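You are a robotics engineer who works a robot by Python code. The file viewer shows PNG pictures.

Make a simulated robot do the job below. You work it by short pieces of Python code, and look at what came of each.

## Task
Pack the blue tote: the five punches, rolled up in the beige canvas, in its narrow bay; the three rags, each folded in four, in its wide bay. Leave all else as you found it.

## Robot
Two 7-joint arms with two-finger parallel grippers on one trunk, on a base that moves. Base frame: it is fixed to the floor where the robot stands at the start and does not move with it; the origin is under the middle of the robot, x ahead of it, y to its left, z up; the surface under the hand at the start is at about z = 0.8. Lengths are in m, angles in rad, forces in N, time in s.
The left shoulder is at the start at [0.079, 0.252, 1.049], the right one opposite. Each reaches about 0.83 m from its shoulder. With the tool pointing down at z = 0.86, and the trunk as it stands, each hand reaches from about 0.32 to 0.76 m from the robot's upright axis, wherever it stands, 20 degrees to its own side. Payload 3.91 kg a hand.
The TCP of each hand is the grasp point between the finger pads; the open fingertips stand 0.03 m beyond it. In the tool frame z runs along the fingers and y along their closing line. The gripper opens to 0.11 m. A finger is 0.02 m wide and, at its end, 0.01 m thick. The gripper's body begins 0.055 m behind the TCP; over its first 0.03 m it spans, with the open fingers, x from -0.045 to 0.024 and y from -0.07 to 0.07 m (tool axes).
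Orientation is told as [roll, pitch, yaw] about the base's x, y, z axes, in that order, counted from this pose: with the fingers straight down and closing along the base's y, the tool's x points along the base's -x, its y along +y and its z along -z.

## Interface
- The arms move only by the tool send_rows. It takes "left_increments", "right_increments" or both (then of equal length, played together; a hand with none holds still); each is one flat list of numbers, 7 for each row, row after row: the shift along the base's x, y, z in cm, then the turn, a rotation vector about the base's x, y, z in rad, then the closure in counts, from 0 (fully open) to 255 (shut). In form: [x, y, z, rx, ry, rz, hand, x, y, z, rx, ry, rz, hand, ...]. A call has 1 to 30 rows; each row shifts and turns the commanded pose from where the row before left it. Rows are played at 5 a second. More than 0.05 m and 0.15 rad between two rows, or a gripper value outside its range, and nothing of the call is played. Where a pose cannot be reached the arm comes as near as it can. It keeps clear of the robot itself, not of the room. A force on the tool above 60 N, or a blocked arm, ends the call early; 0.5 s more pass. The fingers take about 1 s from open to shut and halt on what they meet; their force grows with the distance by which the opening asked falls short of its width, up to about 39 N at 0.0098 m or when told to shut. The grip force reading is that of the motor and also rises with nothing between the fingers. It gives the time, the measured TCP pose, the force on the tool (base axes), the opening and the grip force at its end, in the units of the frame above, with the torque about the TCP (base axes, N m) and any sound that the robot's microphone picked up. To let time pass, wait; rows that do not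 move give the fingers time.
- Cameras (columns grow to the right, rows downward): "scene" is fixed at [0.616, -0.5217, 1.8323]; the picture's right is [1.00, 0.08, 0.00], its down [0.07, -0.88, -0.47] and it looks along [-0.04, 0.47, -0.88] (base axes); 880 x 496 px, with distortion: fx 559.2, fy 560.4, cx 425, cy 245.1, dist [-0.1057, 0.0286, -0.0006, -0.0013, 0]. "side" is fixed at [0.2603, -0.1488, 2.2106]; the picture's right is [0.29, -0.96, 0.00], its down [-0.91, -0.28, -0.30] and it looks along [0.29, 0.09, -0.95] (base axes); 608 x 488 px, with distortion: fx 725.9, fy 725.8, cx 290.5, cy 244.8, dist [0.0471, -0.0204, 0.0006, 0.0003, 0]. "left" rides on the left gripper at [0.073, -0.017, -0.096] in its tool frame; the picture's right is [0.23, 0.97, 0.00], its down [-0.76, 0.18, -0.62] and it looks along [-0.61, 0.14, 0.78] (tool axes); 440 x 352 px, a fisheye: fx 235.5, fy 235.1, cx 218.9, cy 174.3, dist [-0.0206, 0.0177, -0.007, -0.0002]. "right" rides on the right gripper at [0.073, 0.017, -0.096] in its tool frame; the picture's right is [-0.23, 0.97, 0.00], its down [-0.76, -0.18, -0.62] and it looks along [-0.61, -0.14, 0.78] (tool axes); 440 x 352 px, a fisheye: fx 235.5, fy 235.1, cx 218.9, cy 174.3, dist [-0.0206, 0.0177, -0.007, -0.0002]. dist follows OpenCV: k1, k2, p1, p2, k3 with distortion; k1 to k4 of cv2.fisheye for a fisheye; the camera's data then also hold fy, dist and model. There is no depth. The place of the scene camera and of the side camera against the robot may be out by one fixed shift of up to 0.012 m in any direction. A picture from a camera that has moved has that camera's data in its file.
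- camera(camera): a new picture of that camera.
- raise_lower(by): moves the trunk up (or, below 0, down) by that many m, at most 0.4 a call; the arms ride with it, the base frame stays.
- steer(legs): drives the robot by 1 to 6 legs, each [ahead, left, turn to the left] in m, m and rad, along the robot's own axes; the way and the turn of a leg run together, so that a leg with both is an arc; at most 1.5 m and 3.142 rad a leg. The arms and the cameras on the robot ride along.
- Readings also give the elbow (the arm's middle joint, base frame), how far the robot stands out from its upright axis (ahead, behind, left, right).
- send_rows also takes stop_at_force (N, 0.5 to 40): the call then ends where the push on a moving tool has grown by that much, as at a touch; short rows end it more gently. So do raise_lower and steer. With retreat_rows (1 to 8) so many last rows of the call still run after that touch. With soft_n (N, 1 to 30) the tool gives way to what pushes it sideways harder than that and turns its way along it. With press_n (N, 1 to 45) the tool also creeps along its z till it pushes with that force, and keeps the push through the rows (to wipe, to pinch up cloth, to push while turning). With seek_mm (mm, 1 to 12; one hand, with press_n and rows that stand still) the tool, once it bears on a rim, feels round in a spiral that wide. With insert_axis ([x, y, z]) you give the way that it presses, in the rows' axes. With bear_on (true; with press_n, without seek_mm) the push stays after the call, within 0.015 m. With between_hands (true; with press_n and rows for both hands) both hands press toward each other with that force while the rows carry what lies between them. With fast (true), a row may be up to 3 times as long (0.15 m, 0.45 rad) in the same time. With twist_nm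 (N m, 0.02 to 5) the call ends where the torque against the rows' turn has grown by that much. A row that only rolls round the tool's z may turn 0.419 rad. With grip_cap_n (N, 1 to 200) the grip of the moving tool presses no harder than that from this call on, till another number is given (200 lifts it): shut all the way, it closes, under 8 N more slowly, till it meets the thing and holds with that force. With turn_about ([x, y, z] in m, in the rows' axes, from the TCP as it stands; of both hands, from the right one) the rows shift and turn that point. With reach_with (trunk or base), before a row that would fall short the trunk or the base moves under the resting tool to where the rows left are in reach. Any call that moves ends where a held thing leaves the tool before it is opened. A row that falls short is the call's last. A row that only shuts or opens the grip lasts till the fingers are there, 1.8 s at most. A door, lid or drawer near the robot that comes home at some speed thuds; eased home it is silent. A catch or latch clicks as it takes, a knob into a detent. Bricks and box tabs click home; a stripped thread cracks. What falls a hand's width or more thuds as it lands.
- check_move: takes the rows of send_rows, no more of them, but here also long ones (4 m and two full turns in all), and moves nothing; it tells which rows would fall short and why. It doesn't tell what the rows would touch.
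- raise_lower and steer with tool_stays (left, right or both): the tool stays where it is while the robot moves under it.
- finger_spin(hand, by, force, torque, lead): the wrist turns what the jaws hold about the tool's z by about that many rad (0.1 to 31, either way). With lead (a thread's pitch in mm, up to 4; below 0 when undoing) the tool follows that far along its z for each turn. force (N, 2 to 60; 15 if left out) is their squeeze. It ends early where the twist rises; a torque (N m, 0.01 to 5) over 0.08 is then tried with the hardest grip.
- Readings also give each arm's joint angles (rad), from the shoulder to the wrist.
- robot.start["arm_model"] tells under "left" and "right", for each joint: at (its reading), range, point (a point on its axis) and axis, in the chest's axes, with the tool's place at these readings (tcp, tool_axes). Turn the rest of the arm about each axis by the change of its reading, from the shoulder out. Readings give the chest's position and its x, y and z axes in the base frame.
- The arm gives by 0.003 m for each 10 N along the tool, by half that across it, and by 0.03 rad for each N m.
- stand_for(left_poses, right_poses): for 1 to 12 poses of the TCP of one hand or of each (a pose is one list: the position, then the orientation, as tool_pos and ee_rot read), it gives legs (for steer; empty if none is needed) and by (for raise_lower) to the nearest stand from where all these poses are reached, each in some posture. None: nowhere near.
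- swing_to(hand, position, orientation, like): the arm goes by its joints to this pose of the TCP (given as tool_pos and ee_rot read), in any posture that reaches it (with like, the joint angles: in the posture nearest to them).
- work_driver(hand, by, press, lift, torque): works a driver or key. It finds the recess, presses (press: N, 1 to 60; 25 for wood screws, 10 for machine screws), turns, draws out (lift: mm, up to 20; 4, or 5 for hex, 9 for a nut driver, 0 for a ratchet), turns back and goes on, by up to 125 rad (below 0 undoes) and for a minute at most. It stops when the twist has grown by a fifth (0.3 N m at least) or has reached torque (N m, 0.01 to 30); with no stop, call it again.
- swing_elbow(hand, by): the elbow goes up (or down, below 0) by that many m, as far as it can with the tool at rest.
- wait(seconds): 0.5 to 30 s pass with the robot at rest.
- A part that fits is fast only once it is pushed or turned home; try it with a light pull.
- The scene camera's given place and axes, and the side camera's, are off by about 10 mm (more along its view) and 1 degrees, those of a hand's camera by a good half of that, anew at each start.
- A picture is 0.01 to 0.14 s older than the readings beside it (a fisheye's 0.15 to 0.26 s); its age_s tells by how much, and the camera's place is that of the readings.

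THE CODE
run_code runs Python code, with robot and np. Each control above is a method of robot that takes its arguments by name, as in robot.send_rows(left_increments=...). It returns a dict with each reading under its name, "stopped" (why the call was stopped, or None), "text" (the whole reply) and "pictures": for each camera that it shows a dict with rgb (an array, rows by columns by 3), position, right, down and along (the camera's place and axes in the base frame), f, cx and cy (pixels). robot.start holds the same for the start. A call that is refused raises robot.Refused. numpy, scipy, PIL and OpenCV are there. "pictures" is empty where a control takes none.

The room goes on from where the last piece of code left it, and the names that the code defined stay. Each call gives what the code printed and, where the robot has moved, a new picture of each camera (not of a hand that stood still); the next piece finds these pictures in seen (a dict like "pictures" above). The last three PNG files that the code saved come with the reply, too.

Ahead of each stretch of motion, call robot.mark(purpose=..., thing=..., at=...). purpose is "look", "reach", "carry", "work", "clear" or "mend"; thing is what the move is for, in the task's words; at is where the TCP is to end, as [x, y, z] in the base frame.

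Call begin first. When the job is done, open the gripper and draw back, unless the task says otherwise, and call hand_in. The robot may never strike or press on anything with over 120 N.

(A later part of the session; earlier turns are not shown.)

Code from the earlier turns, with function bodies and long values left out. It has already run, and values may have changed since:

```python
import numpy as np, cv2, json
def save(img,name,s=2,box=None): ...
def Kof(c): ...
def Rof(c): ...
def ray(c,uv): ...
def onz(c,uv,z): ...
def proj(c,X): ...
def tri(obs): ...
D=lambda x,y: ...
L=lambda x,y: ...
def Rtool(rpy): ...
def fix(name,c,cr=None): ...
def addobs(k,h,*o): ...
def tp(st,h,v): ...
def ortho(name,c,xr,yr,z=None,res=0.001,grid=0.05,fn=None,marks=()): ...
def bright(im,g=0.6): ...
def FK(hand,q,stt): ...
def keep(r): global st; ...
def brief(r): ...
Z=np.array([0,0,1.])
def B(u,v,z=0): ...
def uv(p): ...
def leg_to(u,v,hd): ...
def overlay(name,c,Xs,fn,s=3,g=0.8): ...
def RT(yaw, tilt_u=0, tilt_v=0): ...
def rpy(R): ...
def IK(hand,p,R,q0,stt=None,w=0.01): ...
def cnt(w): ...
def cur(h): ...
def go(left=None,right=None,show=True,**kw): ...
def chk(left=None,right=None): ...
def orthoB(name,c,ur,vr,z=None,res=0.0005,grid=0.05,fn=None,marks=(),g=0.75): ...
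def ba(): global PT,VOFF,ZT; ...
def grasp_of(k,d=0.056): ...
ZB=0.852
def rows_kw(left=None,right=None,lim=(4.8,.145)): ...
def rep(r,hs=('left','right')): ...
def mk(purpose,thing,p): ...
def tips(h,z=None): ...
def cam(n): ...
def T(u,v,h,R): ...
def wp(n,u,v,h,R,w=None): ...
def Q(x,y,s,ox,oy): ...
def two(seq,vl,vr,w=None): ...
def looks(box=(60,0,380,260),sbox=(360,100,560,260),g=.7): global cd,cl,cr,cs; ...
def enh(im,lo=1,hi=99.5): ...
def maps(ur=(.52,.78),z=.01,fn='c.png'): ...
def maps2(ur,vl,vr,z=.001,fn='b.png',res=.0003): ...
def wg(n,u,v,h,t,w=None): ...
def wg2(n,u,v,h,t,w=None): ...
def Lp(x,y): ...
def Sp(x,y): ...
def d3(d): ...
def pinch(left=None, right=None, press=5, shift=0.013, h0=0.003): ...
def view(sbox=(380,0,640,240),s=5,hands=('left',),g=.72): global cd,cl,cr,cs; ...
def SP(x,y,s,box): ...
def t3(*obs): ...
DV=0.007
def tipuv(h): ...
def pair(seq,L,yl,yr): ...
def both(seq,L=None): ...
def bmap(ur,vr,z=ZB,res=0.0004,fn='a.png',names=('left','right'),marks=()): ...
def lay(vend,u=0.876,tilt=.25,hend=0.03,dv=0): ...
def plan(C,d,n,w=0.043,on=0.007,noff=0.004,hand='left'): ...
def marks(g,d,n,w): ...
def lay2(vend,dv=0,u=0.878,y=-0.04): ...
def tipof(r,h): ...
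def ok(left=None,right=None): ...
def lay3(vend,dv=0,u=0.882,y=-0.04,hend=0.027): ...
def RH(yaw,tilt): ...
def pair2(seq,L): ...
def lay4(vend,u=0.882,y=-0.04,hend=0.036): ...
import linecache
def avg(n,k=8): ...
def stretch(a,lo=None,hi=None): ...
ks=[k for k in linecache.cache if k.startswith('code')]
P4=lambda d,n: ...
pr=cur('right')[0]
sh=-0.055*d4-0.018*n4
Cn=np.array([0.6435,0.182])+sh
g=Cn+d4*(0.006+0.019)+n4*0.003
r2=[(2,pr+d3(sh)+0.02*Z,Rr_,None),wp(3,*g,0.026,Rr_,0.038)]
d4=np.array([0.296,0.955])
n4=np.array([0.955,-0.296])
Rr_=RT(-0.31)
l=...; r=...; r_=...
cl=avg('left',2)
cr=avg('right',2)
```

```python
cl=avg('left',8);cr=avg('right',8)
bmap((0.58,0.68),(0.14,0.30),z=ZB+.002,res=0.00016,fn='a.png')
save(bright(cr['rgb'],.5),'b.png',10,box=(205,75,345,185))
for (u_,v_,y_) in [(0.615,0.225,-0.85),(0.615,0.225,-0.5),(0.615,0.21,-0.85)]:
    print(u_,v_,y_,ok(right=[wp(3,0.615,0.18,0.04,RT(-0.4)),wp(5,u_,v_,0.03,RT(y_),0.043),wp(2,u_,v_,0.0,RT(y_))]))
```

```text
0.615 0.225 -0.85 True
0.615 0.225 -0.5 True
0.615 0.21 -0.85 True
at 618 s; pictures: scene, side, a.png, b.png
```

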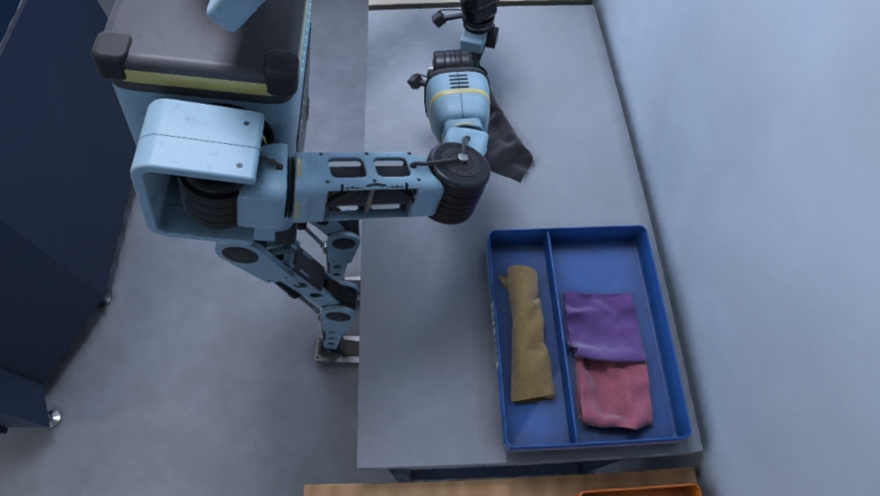

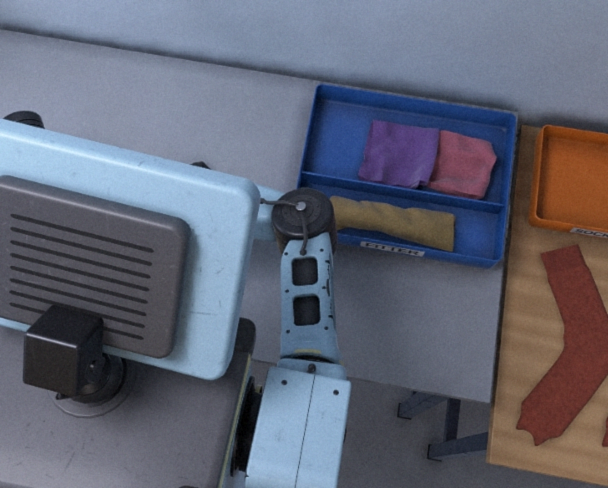

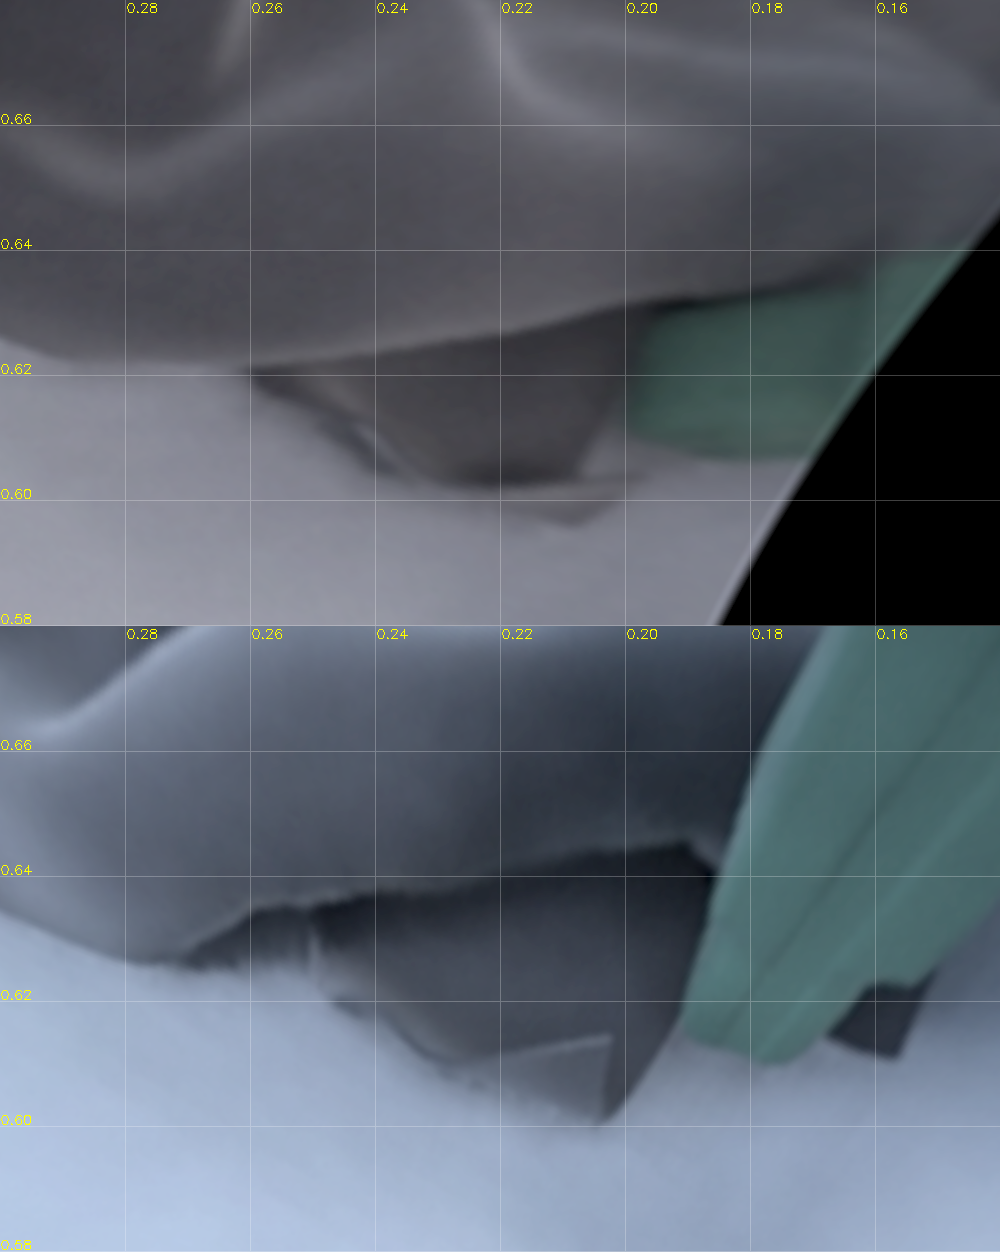

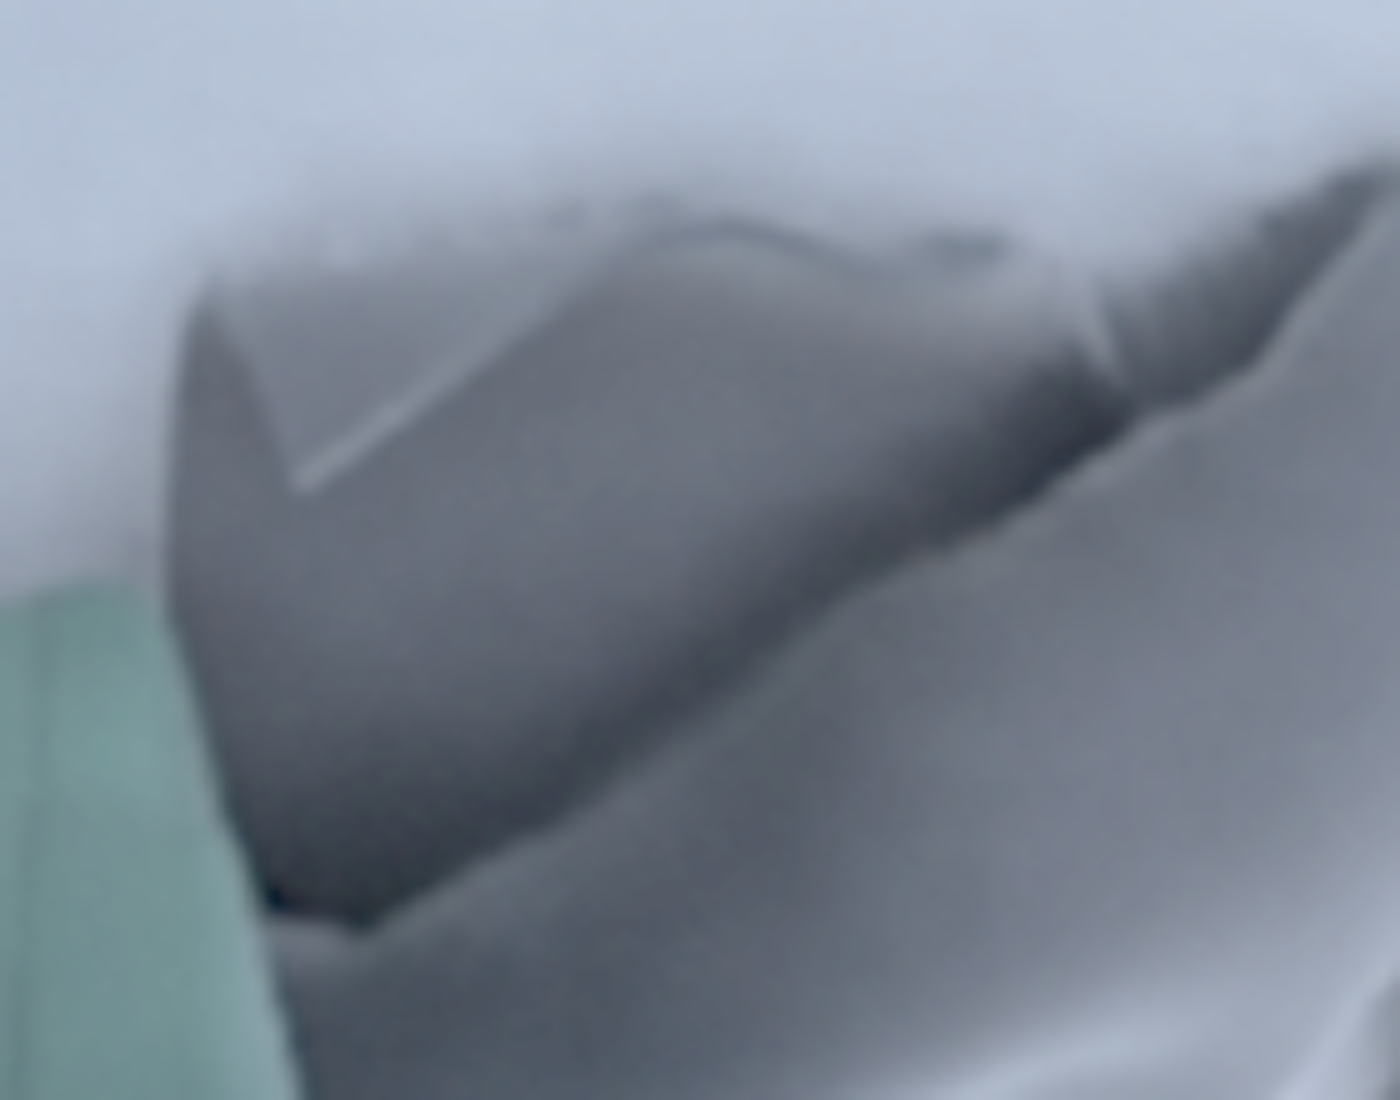

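```python
d2=np.array([0.37,0.93]); n2=np.array([0.93,-0.37]); g2=np.array([0.615,0.2248]); Rr_=RT(-0.38)
r_=[wp(2,0.619,0.181,0.028,RT(-0.32)),wp(3,*(g2-0.003*n2),0.032,Rr_,0.037)]
if ok(right=r_):
    mk('mend','the grey rag',r_[-1][1]); r=go(right=r_)
    print(tipuv('right'))
cl=avg('left',4);cr=avg('right',6)
bmap((0.58,0.68),(0.14,0.30),z=ZB+.002,res=0.00016,fn='a.png',marks=marks(g2,d2,n2,0.037))
save(bright(cr['rgb'],.5),'b.png',8,box=(130,70,310,200))
```

```text
t 619.5 stopped: None
  right uvz [0.6123 0.2261 0.912 ] rpy [-0.002, 0.005, -0.283] w 0.0369 gf 0.1 F [-0.3, 0.2, 0.0] T [-0.04, -0.02, 0.02] q [1.525, -0.204, -1.712, 1.365, -1.805, 1.435, -1.154]
[0.6122 0.2261 0.03  ]
at 619 s; pictures: scene, right, side, a.png, b.png
```

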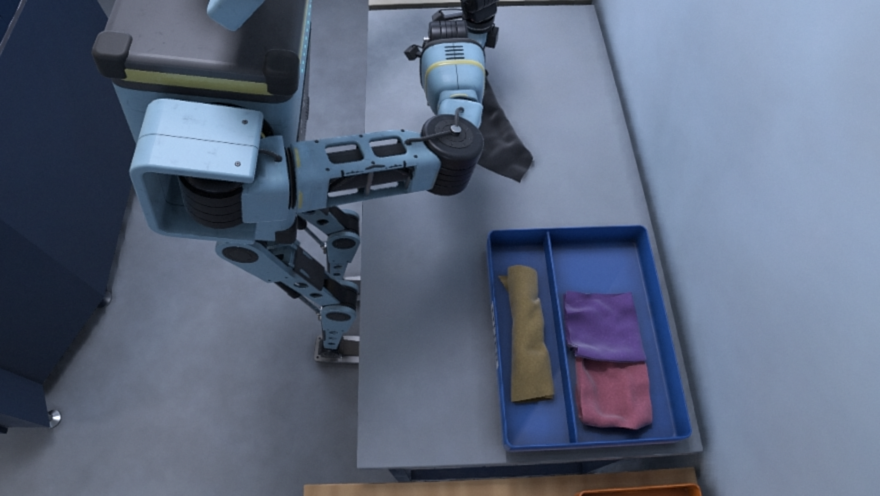

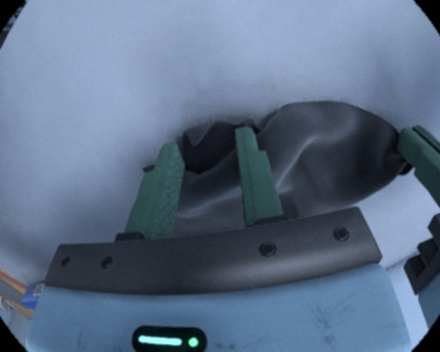

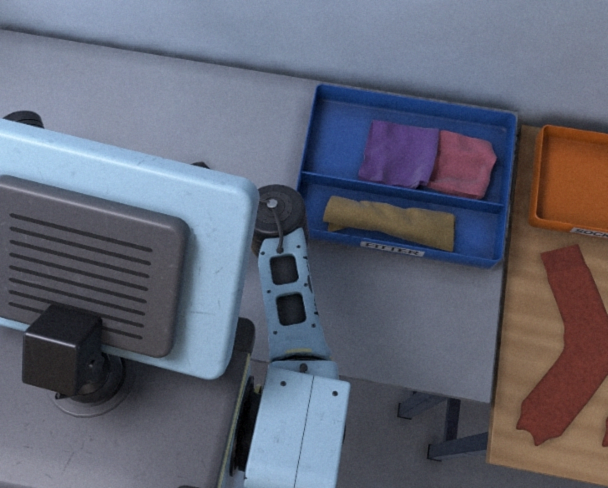

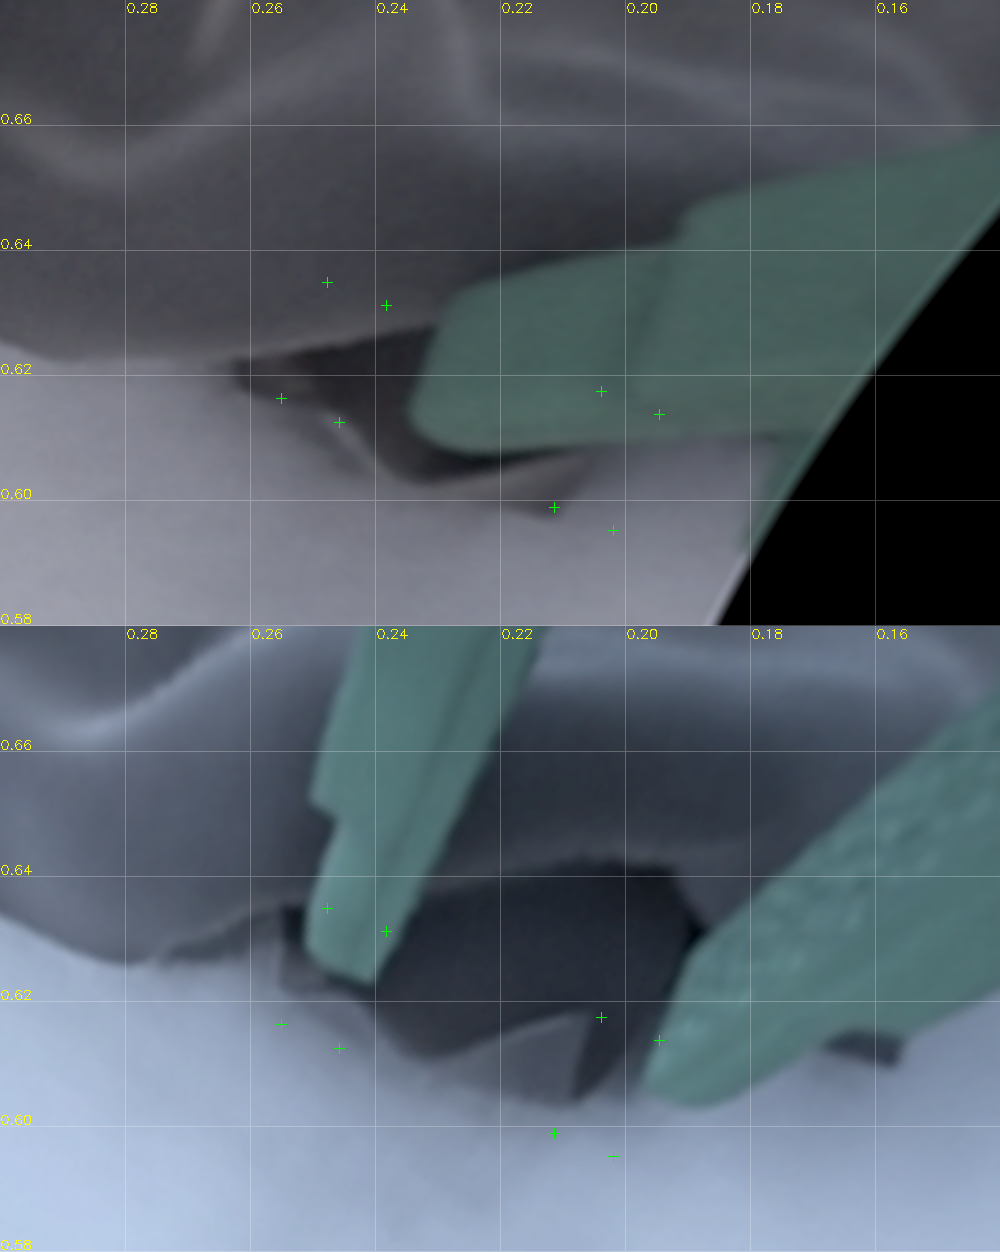

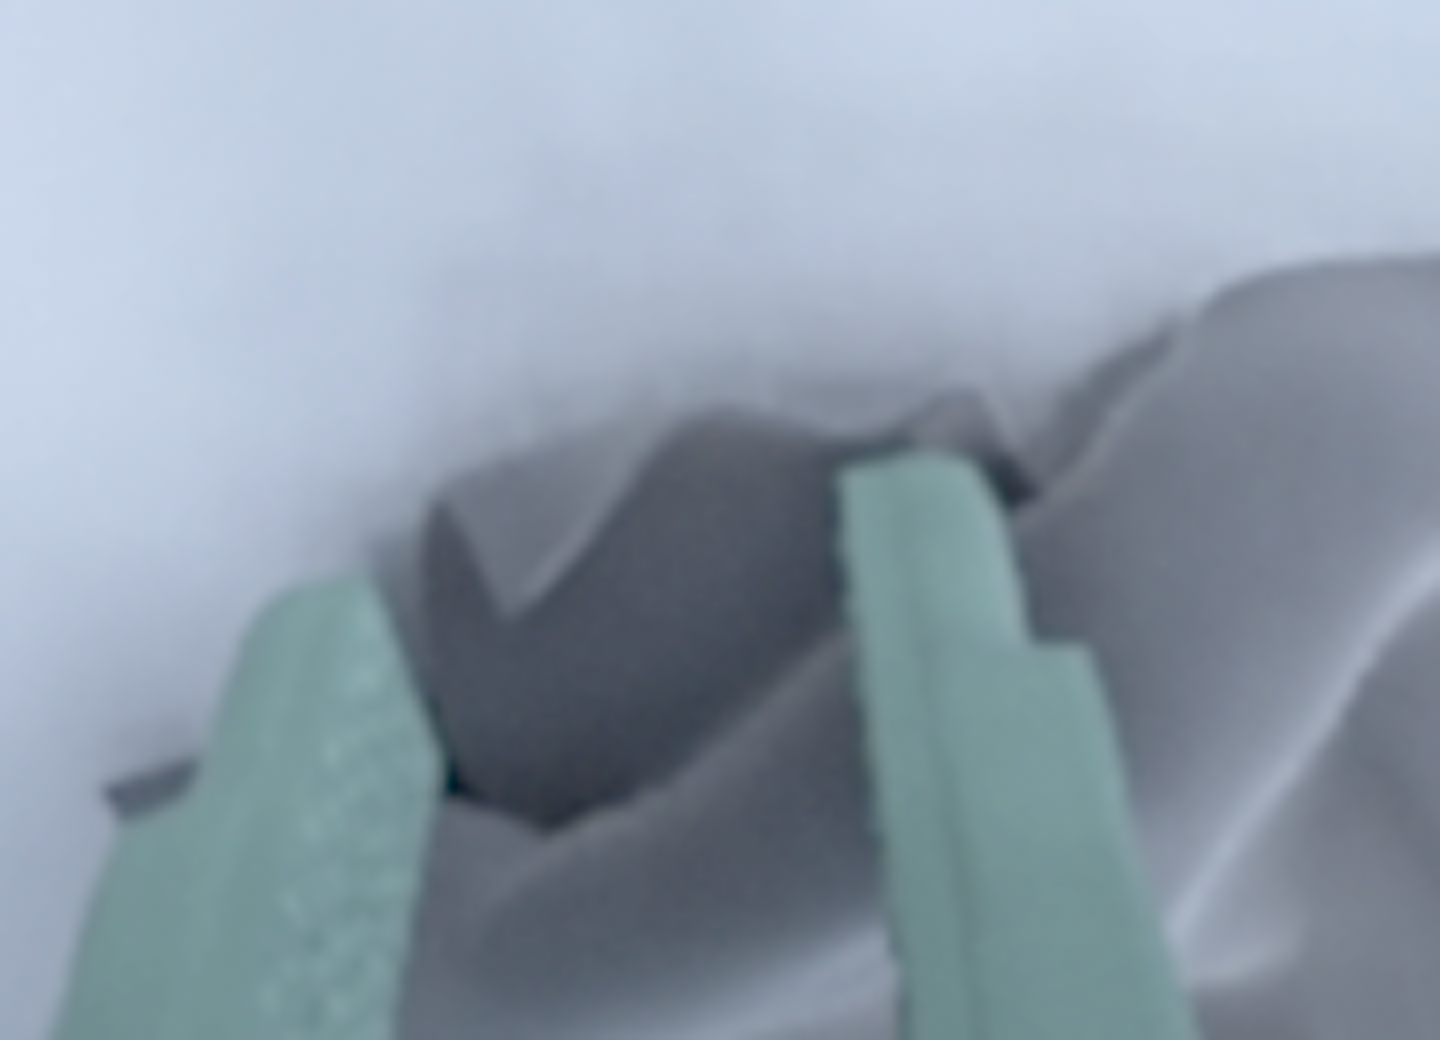

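```python
g2=np.array([0.615,0.2248])+0.004*d2+0.002*n2
l0=[wp(3,0.683,0.379,0.032,RT(-0.32))]
r_=[wp(2,*(g2-0.003*n2),0.014,Rr_,0.034),wp(2,*g2,0.003,Rr_)]
if ok(l0,r_):
    mk('mend','the grey rag',r_[-1][1]); r=go(l0,r_,show=False)
    r=go(right=[(3,None,None,None)],press_n=8,show=False)
    c0=cam('right')
    r=go(right=[(4,cur('right')[0]+.004*d3(d2),None,0.0),(2,None,None,None)],press_n=8)
    print(tipuv('left'),tipuv('right'))
    if r['right_width']>0.001:
        l=[wp(3,0.675,0.38,0.085,RT(-0.3)),wp(4,0.62,0.31,0.20,RT(-0.15)),wp(4,0.545,0.222,0.305,RT(0.0))]
        r_=[wp(3,0.612,0.215,0.085,RT(-0.3)),wp(4,0.58,0.13,0.20,RT(-0.05)),wp(4,0.545,0.037,0.305,RT(0.2))]
        if ok(l,r_):
            mk('mend','the grey rag',r_[-1][1]); r=go(l,r_)
cl=avg('left',2);cr=avg('right',2);cs=cam('scene')
save(np.vstack([bright(cl['rgb'],.55)[:260],bright(cr['rgb'],.55)[:260]]),'a.png',2.3)
save(bright(c0['rgb'],.5),'b.png',6,box=(130,70,310,200))
```

```text
t 623.4 stopped: None
  right uvz [0.6186 0.2314 0.8834] rpy [0.002, -0.003, -0.274] w 0.0031 gf 27.3 F [0.3, -0.8, 7.9] T [-0.09, 0.0, 0.01] q [1.482, -0.236, -1.752, 1.274, -1.834, 1.386, -1.204]
[0.6826 0.3783 0.0318] [0.6187 0.2314 0.0014]
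t 626.8 stopped: None
  left uvz [0.5449 0.2218 1.1865] rpy [0.007, 0.0, 0.101] w 0.0023 gf 39.1 F [-0.1, -0.3, 0.0] T [-0.01, 0.0, -0.03] q [2.466, 0.714, -1.766, 2.318, -1.023, 1.44, -1.63]
  right uvz [0.5451 0.0361 1.1848] rpy [-0.003, 0.007, 0.295] w 0.0026 gf 26.2 F [-0.1, 0.2, 0.1] T [0.01, 0.01, -0.01] q [2.004, 0.347, -1.311, 2.136, -1.215, 1.74, -1.489]
at 627 s; pictures: scene, right, left, side, a.png, b.png
```

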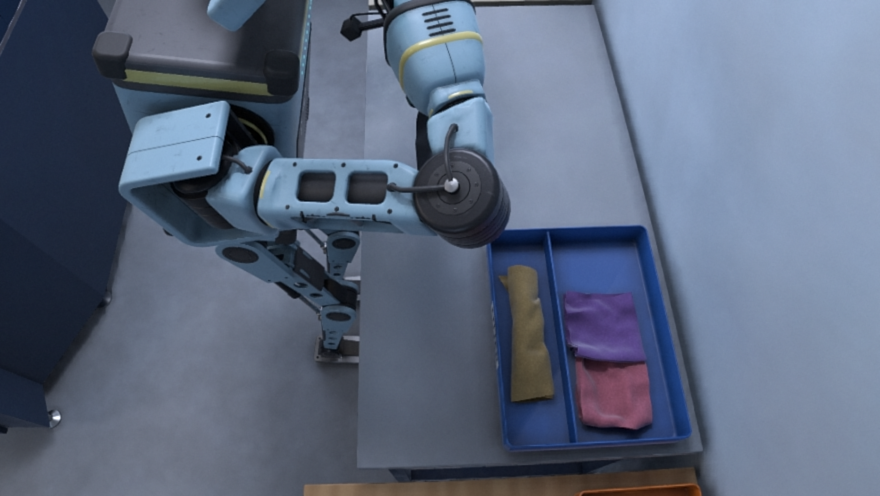

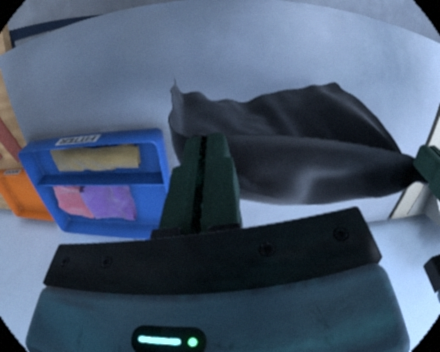

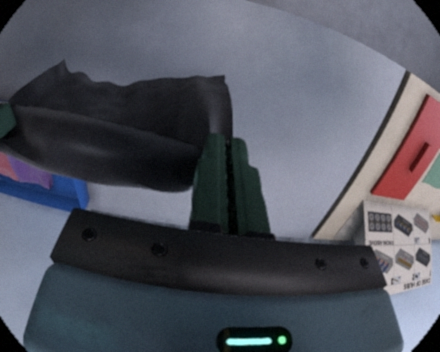

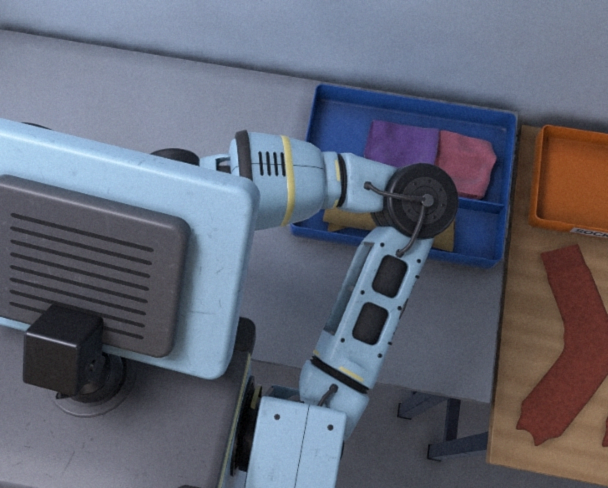

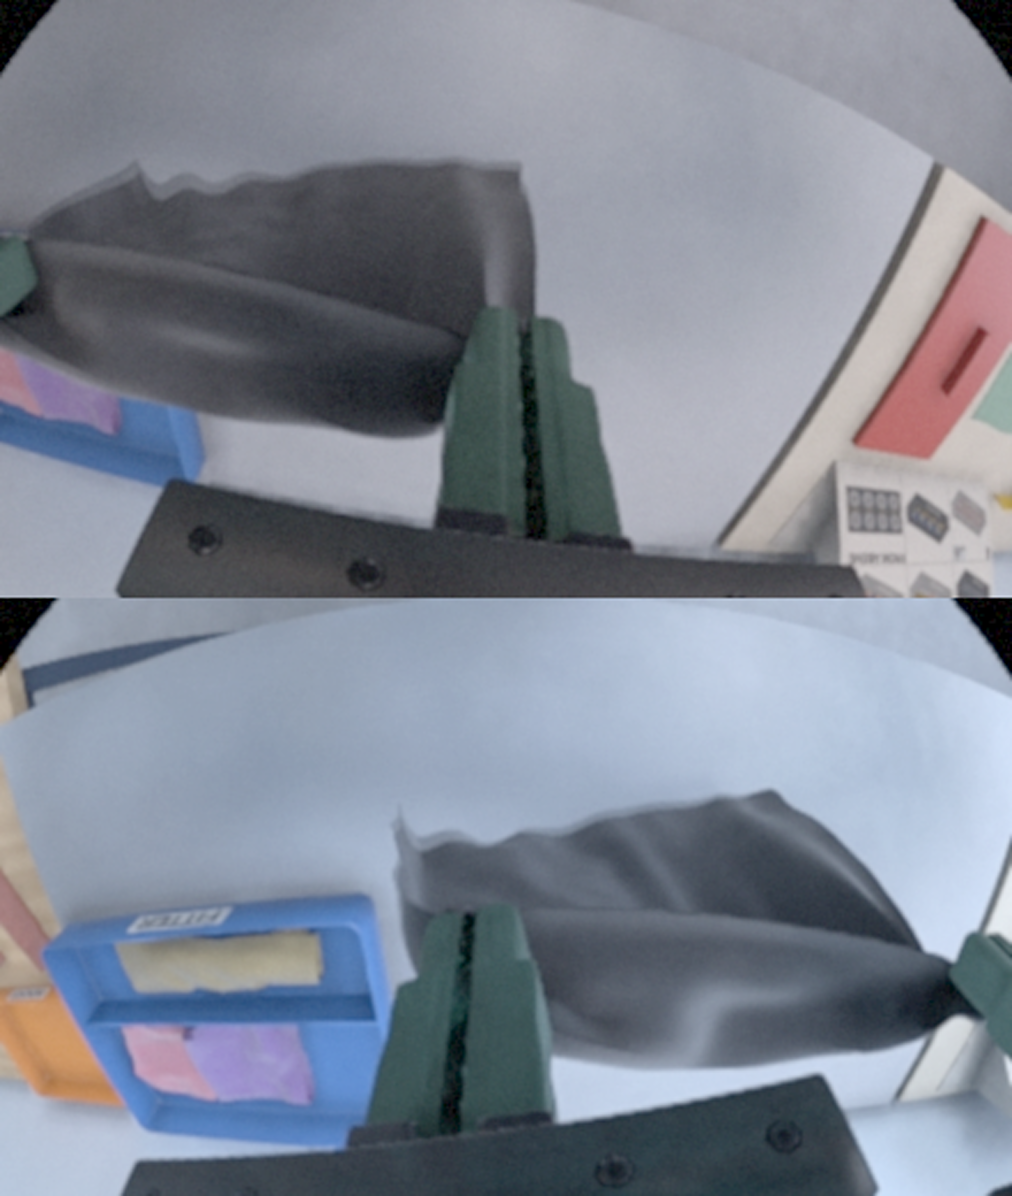

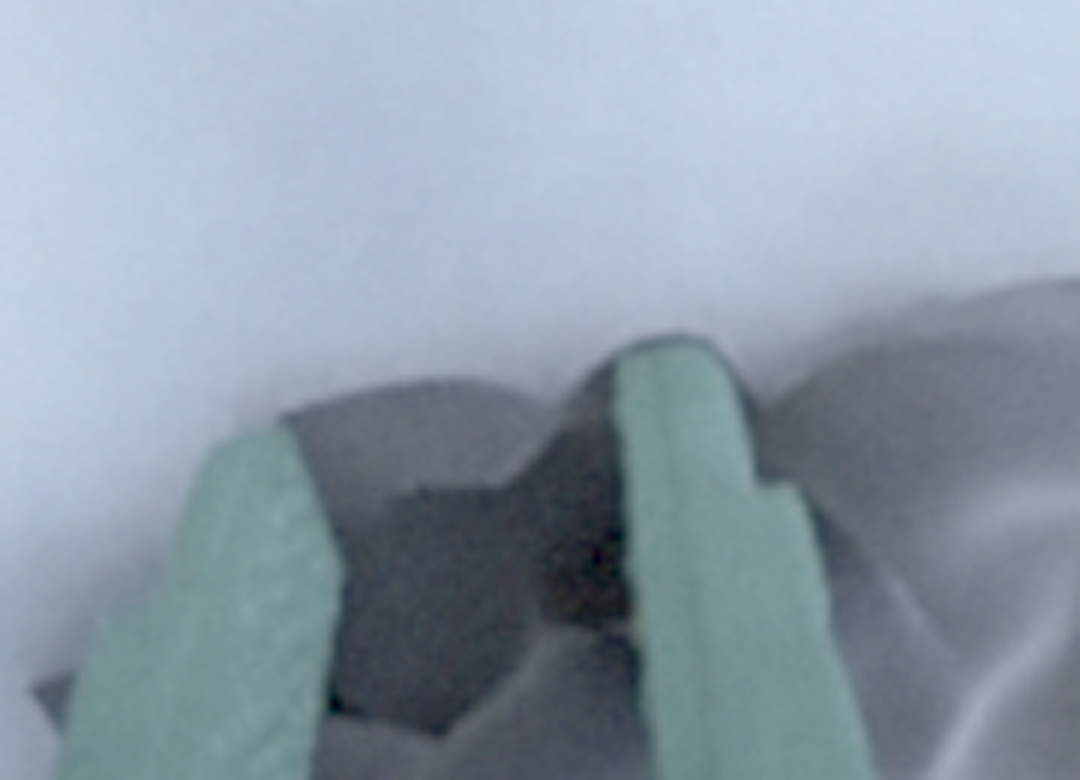

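```python
cl=cam('left');cr=cam('right');cs=cam('scene')
save(bright(cl['rgb'],.45),'a.png',5,box=(0,50,280,230))
save(bright(cr['rgb'],.45),'b.png',5,box=(150,60,440,230))
```

```text
at 630 s; pictures: a.png, b.png
```

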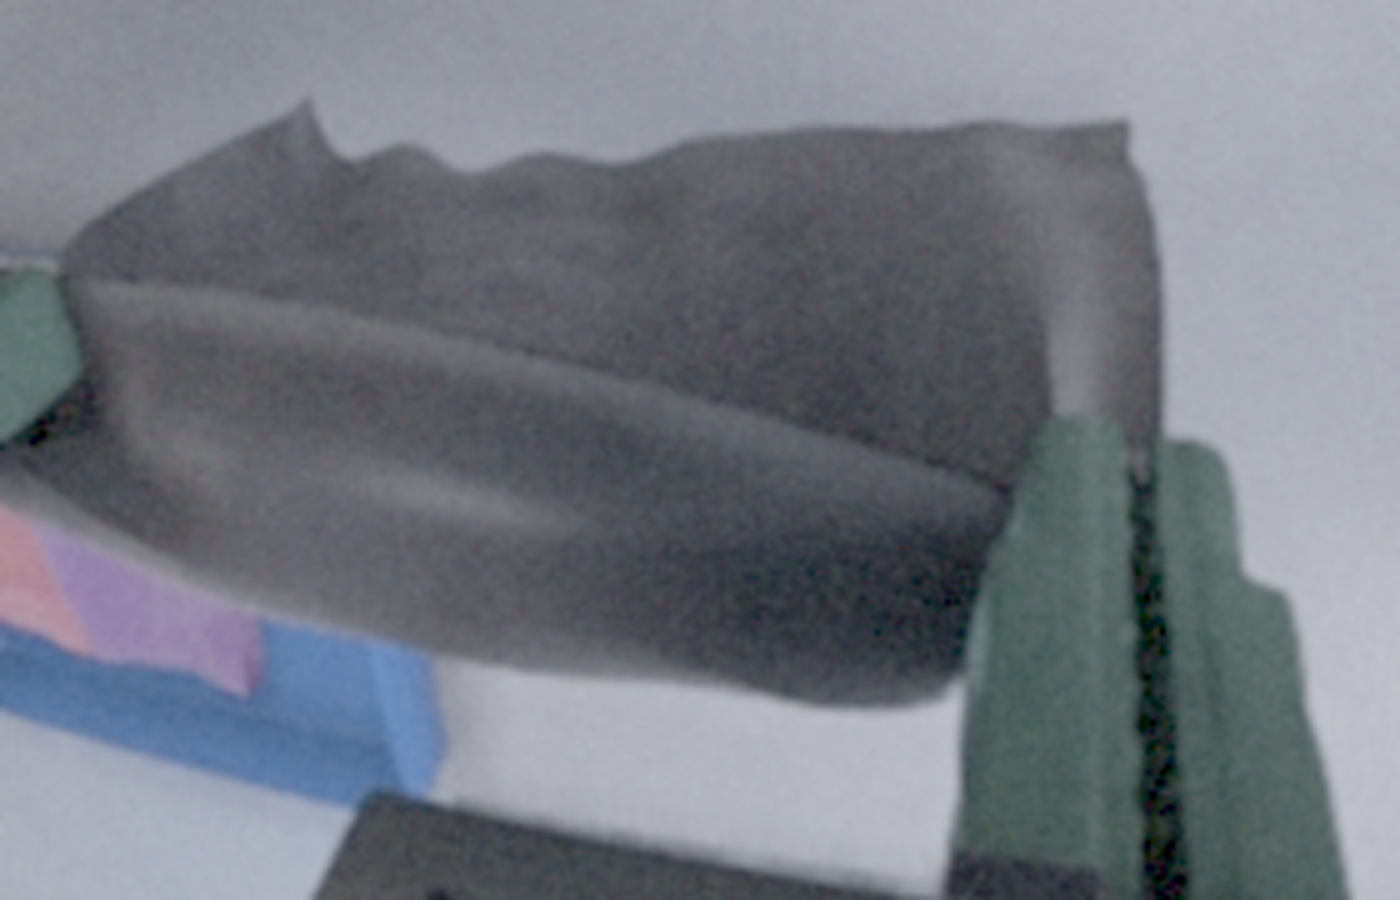

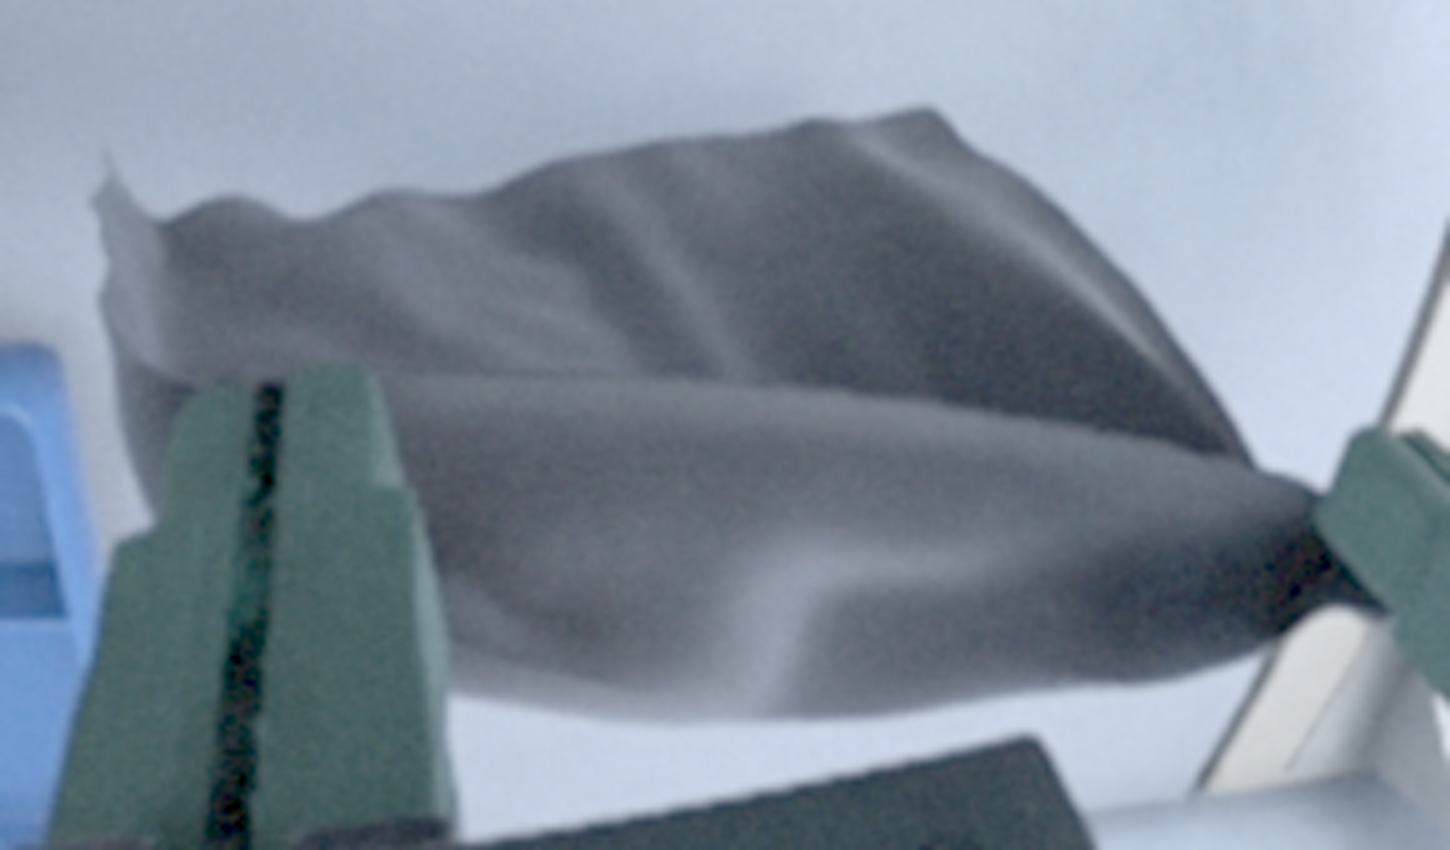

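```python
Lp=lambda x,y: SP(x,y,5,(0,50)); Rp=lambda x,y: SP(x,y,5,(150,60))
for nme,a,b in [('BR',(309,97),(106,150)),('BL',(1128,120),(930,107)),('wave1',(405,145),(230,196)),('wave2',(545,152),(385,190))]:
    X,e=t3(('left',cl,Lp(*a)),('right',cr,Rp(*b))); print(nme,X-[0,0,ZB],e)
# top edge by matching along epipolar planes
def curve(name,c,pts):
    c=fix(name,c); P=np.array(pts,float); t=np.linspace(0,len(P)-1,200); Q=np.c_[np.interp(t,range(len(P)),P[:,0]),np.interp(t,range(len(P)),P[:,1])]
    return c,Q
for u0 in (0.535,0.545,0.555):
    for name,c,pts in (('left',cl,[Lp(*p) for p in [(80,280),(300,302),(500,347),(750,415),(1000,485)]]),('right',cr,[Rp(*p) for p in [(400,375),(600,376),(850,392),(1100,430),(1310,490)]])):
        c_=fix(name,c); o=uv(np.array(c_['position'])); out=[]
        for p in pts:
            d=uv(ray(c_,p)); q=o+d*(u0-o[0])/d[0]; out.append((round(q[1],3),round(q[2]-ZB,3)))
        print(u0,name,[(float(a),float(b)) for a,b in out])
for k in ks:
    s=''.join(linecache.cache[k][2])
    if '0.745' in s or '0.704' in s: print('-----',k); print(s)
```

```text
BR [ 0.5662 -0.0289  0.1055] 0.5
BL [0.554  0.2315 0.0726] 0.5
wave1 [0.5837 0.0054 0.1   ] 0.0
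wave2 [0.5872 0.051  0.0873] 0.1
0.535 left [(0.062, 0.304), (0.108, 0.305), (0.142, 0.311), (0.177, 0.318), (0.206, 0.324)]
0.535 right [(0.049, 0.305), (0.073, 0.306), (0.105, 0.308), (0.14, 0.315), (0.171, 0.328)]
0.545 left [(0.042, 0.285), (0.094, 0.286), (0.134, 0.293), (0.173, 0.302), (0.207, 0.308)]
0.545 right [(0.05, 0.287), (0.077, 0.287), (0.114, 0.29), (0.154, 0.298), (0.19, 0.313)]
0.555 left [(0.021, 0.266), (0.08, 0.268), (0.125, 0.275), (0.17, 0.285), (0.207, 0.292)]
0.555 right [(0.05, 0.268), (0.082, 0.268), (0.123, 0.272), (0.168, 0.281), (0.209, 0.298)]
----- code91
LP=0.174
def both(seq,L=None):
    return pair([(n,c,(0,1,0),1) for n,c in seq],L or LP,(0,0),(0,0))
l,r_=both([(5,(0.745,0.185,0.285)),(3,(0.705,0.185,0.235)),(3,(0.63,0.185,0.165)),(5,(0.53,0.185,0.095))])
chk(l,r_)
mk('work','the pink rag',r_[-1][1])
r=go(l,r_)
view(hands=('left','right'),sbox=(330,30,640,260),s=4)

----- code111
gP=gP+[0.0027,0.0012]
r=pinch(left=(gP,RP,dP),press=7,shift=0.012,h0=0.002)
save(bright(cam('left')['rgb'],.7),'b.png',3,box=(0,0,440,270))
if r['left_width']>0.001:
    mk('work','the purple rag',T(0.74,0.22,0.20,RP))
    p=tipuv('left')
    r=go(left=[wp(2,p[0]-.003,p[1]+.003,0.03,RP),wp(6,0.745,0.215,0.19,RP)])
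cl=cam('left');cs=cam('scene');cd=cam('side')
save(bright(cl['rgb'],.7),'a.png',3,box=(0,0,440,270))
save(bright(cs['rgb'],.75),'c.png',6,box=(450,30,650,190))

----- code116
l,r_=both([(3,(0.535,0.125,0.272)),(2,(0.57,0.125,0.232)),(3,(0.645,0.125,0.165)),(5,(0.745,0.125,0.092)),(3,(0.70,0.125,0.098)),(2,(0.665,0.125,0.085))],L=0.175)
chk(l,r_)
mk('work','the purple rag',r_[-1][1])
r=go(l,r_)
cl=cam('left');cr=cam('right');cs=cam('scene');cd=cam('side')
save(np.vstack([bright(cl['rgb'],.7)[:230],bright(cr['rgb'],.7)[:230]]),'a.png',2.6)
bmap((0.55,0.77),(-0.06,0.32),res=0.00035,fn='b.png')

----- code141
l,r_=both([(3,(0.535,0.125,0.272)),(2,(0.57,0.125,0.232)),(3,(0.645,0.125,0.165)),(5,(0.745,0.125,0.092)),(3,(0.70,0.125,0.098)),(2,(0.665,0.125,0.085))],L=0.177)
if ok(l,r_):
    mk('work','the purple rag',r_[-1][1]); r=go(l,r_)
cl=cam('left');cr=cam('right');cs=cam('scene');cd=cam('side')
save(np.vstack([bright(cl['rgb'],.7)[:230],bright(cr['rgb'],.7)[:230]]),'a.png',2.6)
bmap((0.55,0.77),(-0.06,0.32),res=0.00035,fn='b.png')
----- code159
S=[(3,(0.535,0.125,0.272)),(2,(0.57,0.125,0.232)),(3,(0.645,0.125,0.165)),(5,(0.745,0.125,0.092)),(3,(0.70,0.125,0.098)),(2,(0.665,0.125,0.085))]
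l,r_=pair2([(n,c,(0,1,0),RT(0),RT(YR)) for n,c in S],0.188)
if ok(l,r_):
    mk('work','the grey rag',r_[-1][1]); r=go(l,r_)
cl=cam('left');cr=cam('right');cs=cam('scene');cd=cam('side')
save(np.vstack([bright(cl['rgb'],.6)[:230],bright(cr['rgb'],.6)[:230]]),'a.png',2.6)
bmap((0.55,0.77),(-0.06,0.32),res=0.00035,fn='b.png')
at 630 s; pictures: none, as the robot has not moved
```

```python
S=[(3,0.535,0.272,(0,-1)),(2,0.57,0.232,(0,-1)),(3,0.645,0.165,(-0.25,-0.97)),(5,0.745,0.092,(-0.45,-0.89)),(3,0.70,0.098,(0.05,-1)),(2,0.665,0.085,(0.45,-0.89))]
OF=0.023
l=[wp(n,u,0.125+0.0885+DV,h,RT(0)) for n,u,h,dd in S]
r_=[wp(n,u+OF*dd[0],0.125-0.0885,h+OF*dd[1],RT(0.22)) for n,u,h,dd in S]
if ok(l,r_):
    mk('work','the grey rag',r_[-1][1]); r=go(l,r_)
cl=cam('left');cr=cam('right');cs=cam('scene');cd=cam('side')
save(np.vstack([bright(cl['rgb'],.6)[:230],bright(cr['rgb'],.6)[:230]]),'a.png',2.6)
bmap((0.55,0.77),(-0.06,0.32),res=0.00035,fn='b.png')
```

```text
t 634.1 stopped: None
  left uvz [0.6645 0.221  0.967 ] rpy [-0.007, -0.003, 0.098] w 0.0023 gf 38.8 F [0.1, 0.2, -0.3] T [-0.02, 0.02, -0.04] q [2.005, 0.574, -2.091, 1.984, -1.564, 1.126, -1.784]
  right uvz [0.6752 0.037  0.9457] rpy [0.003, 0.0, 0.325] w 0.0026 gf 26.3 F [0.0, 0.2, 0.6] T [-0.03, 0.02, -0.01] q [1.613, 0.349, -1.667, 1.761, -1.766, 1.447, -1.934]
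at 634 s; pictures: scene, right, left, side, a.png, b.png
```

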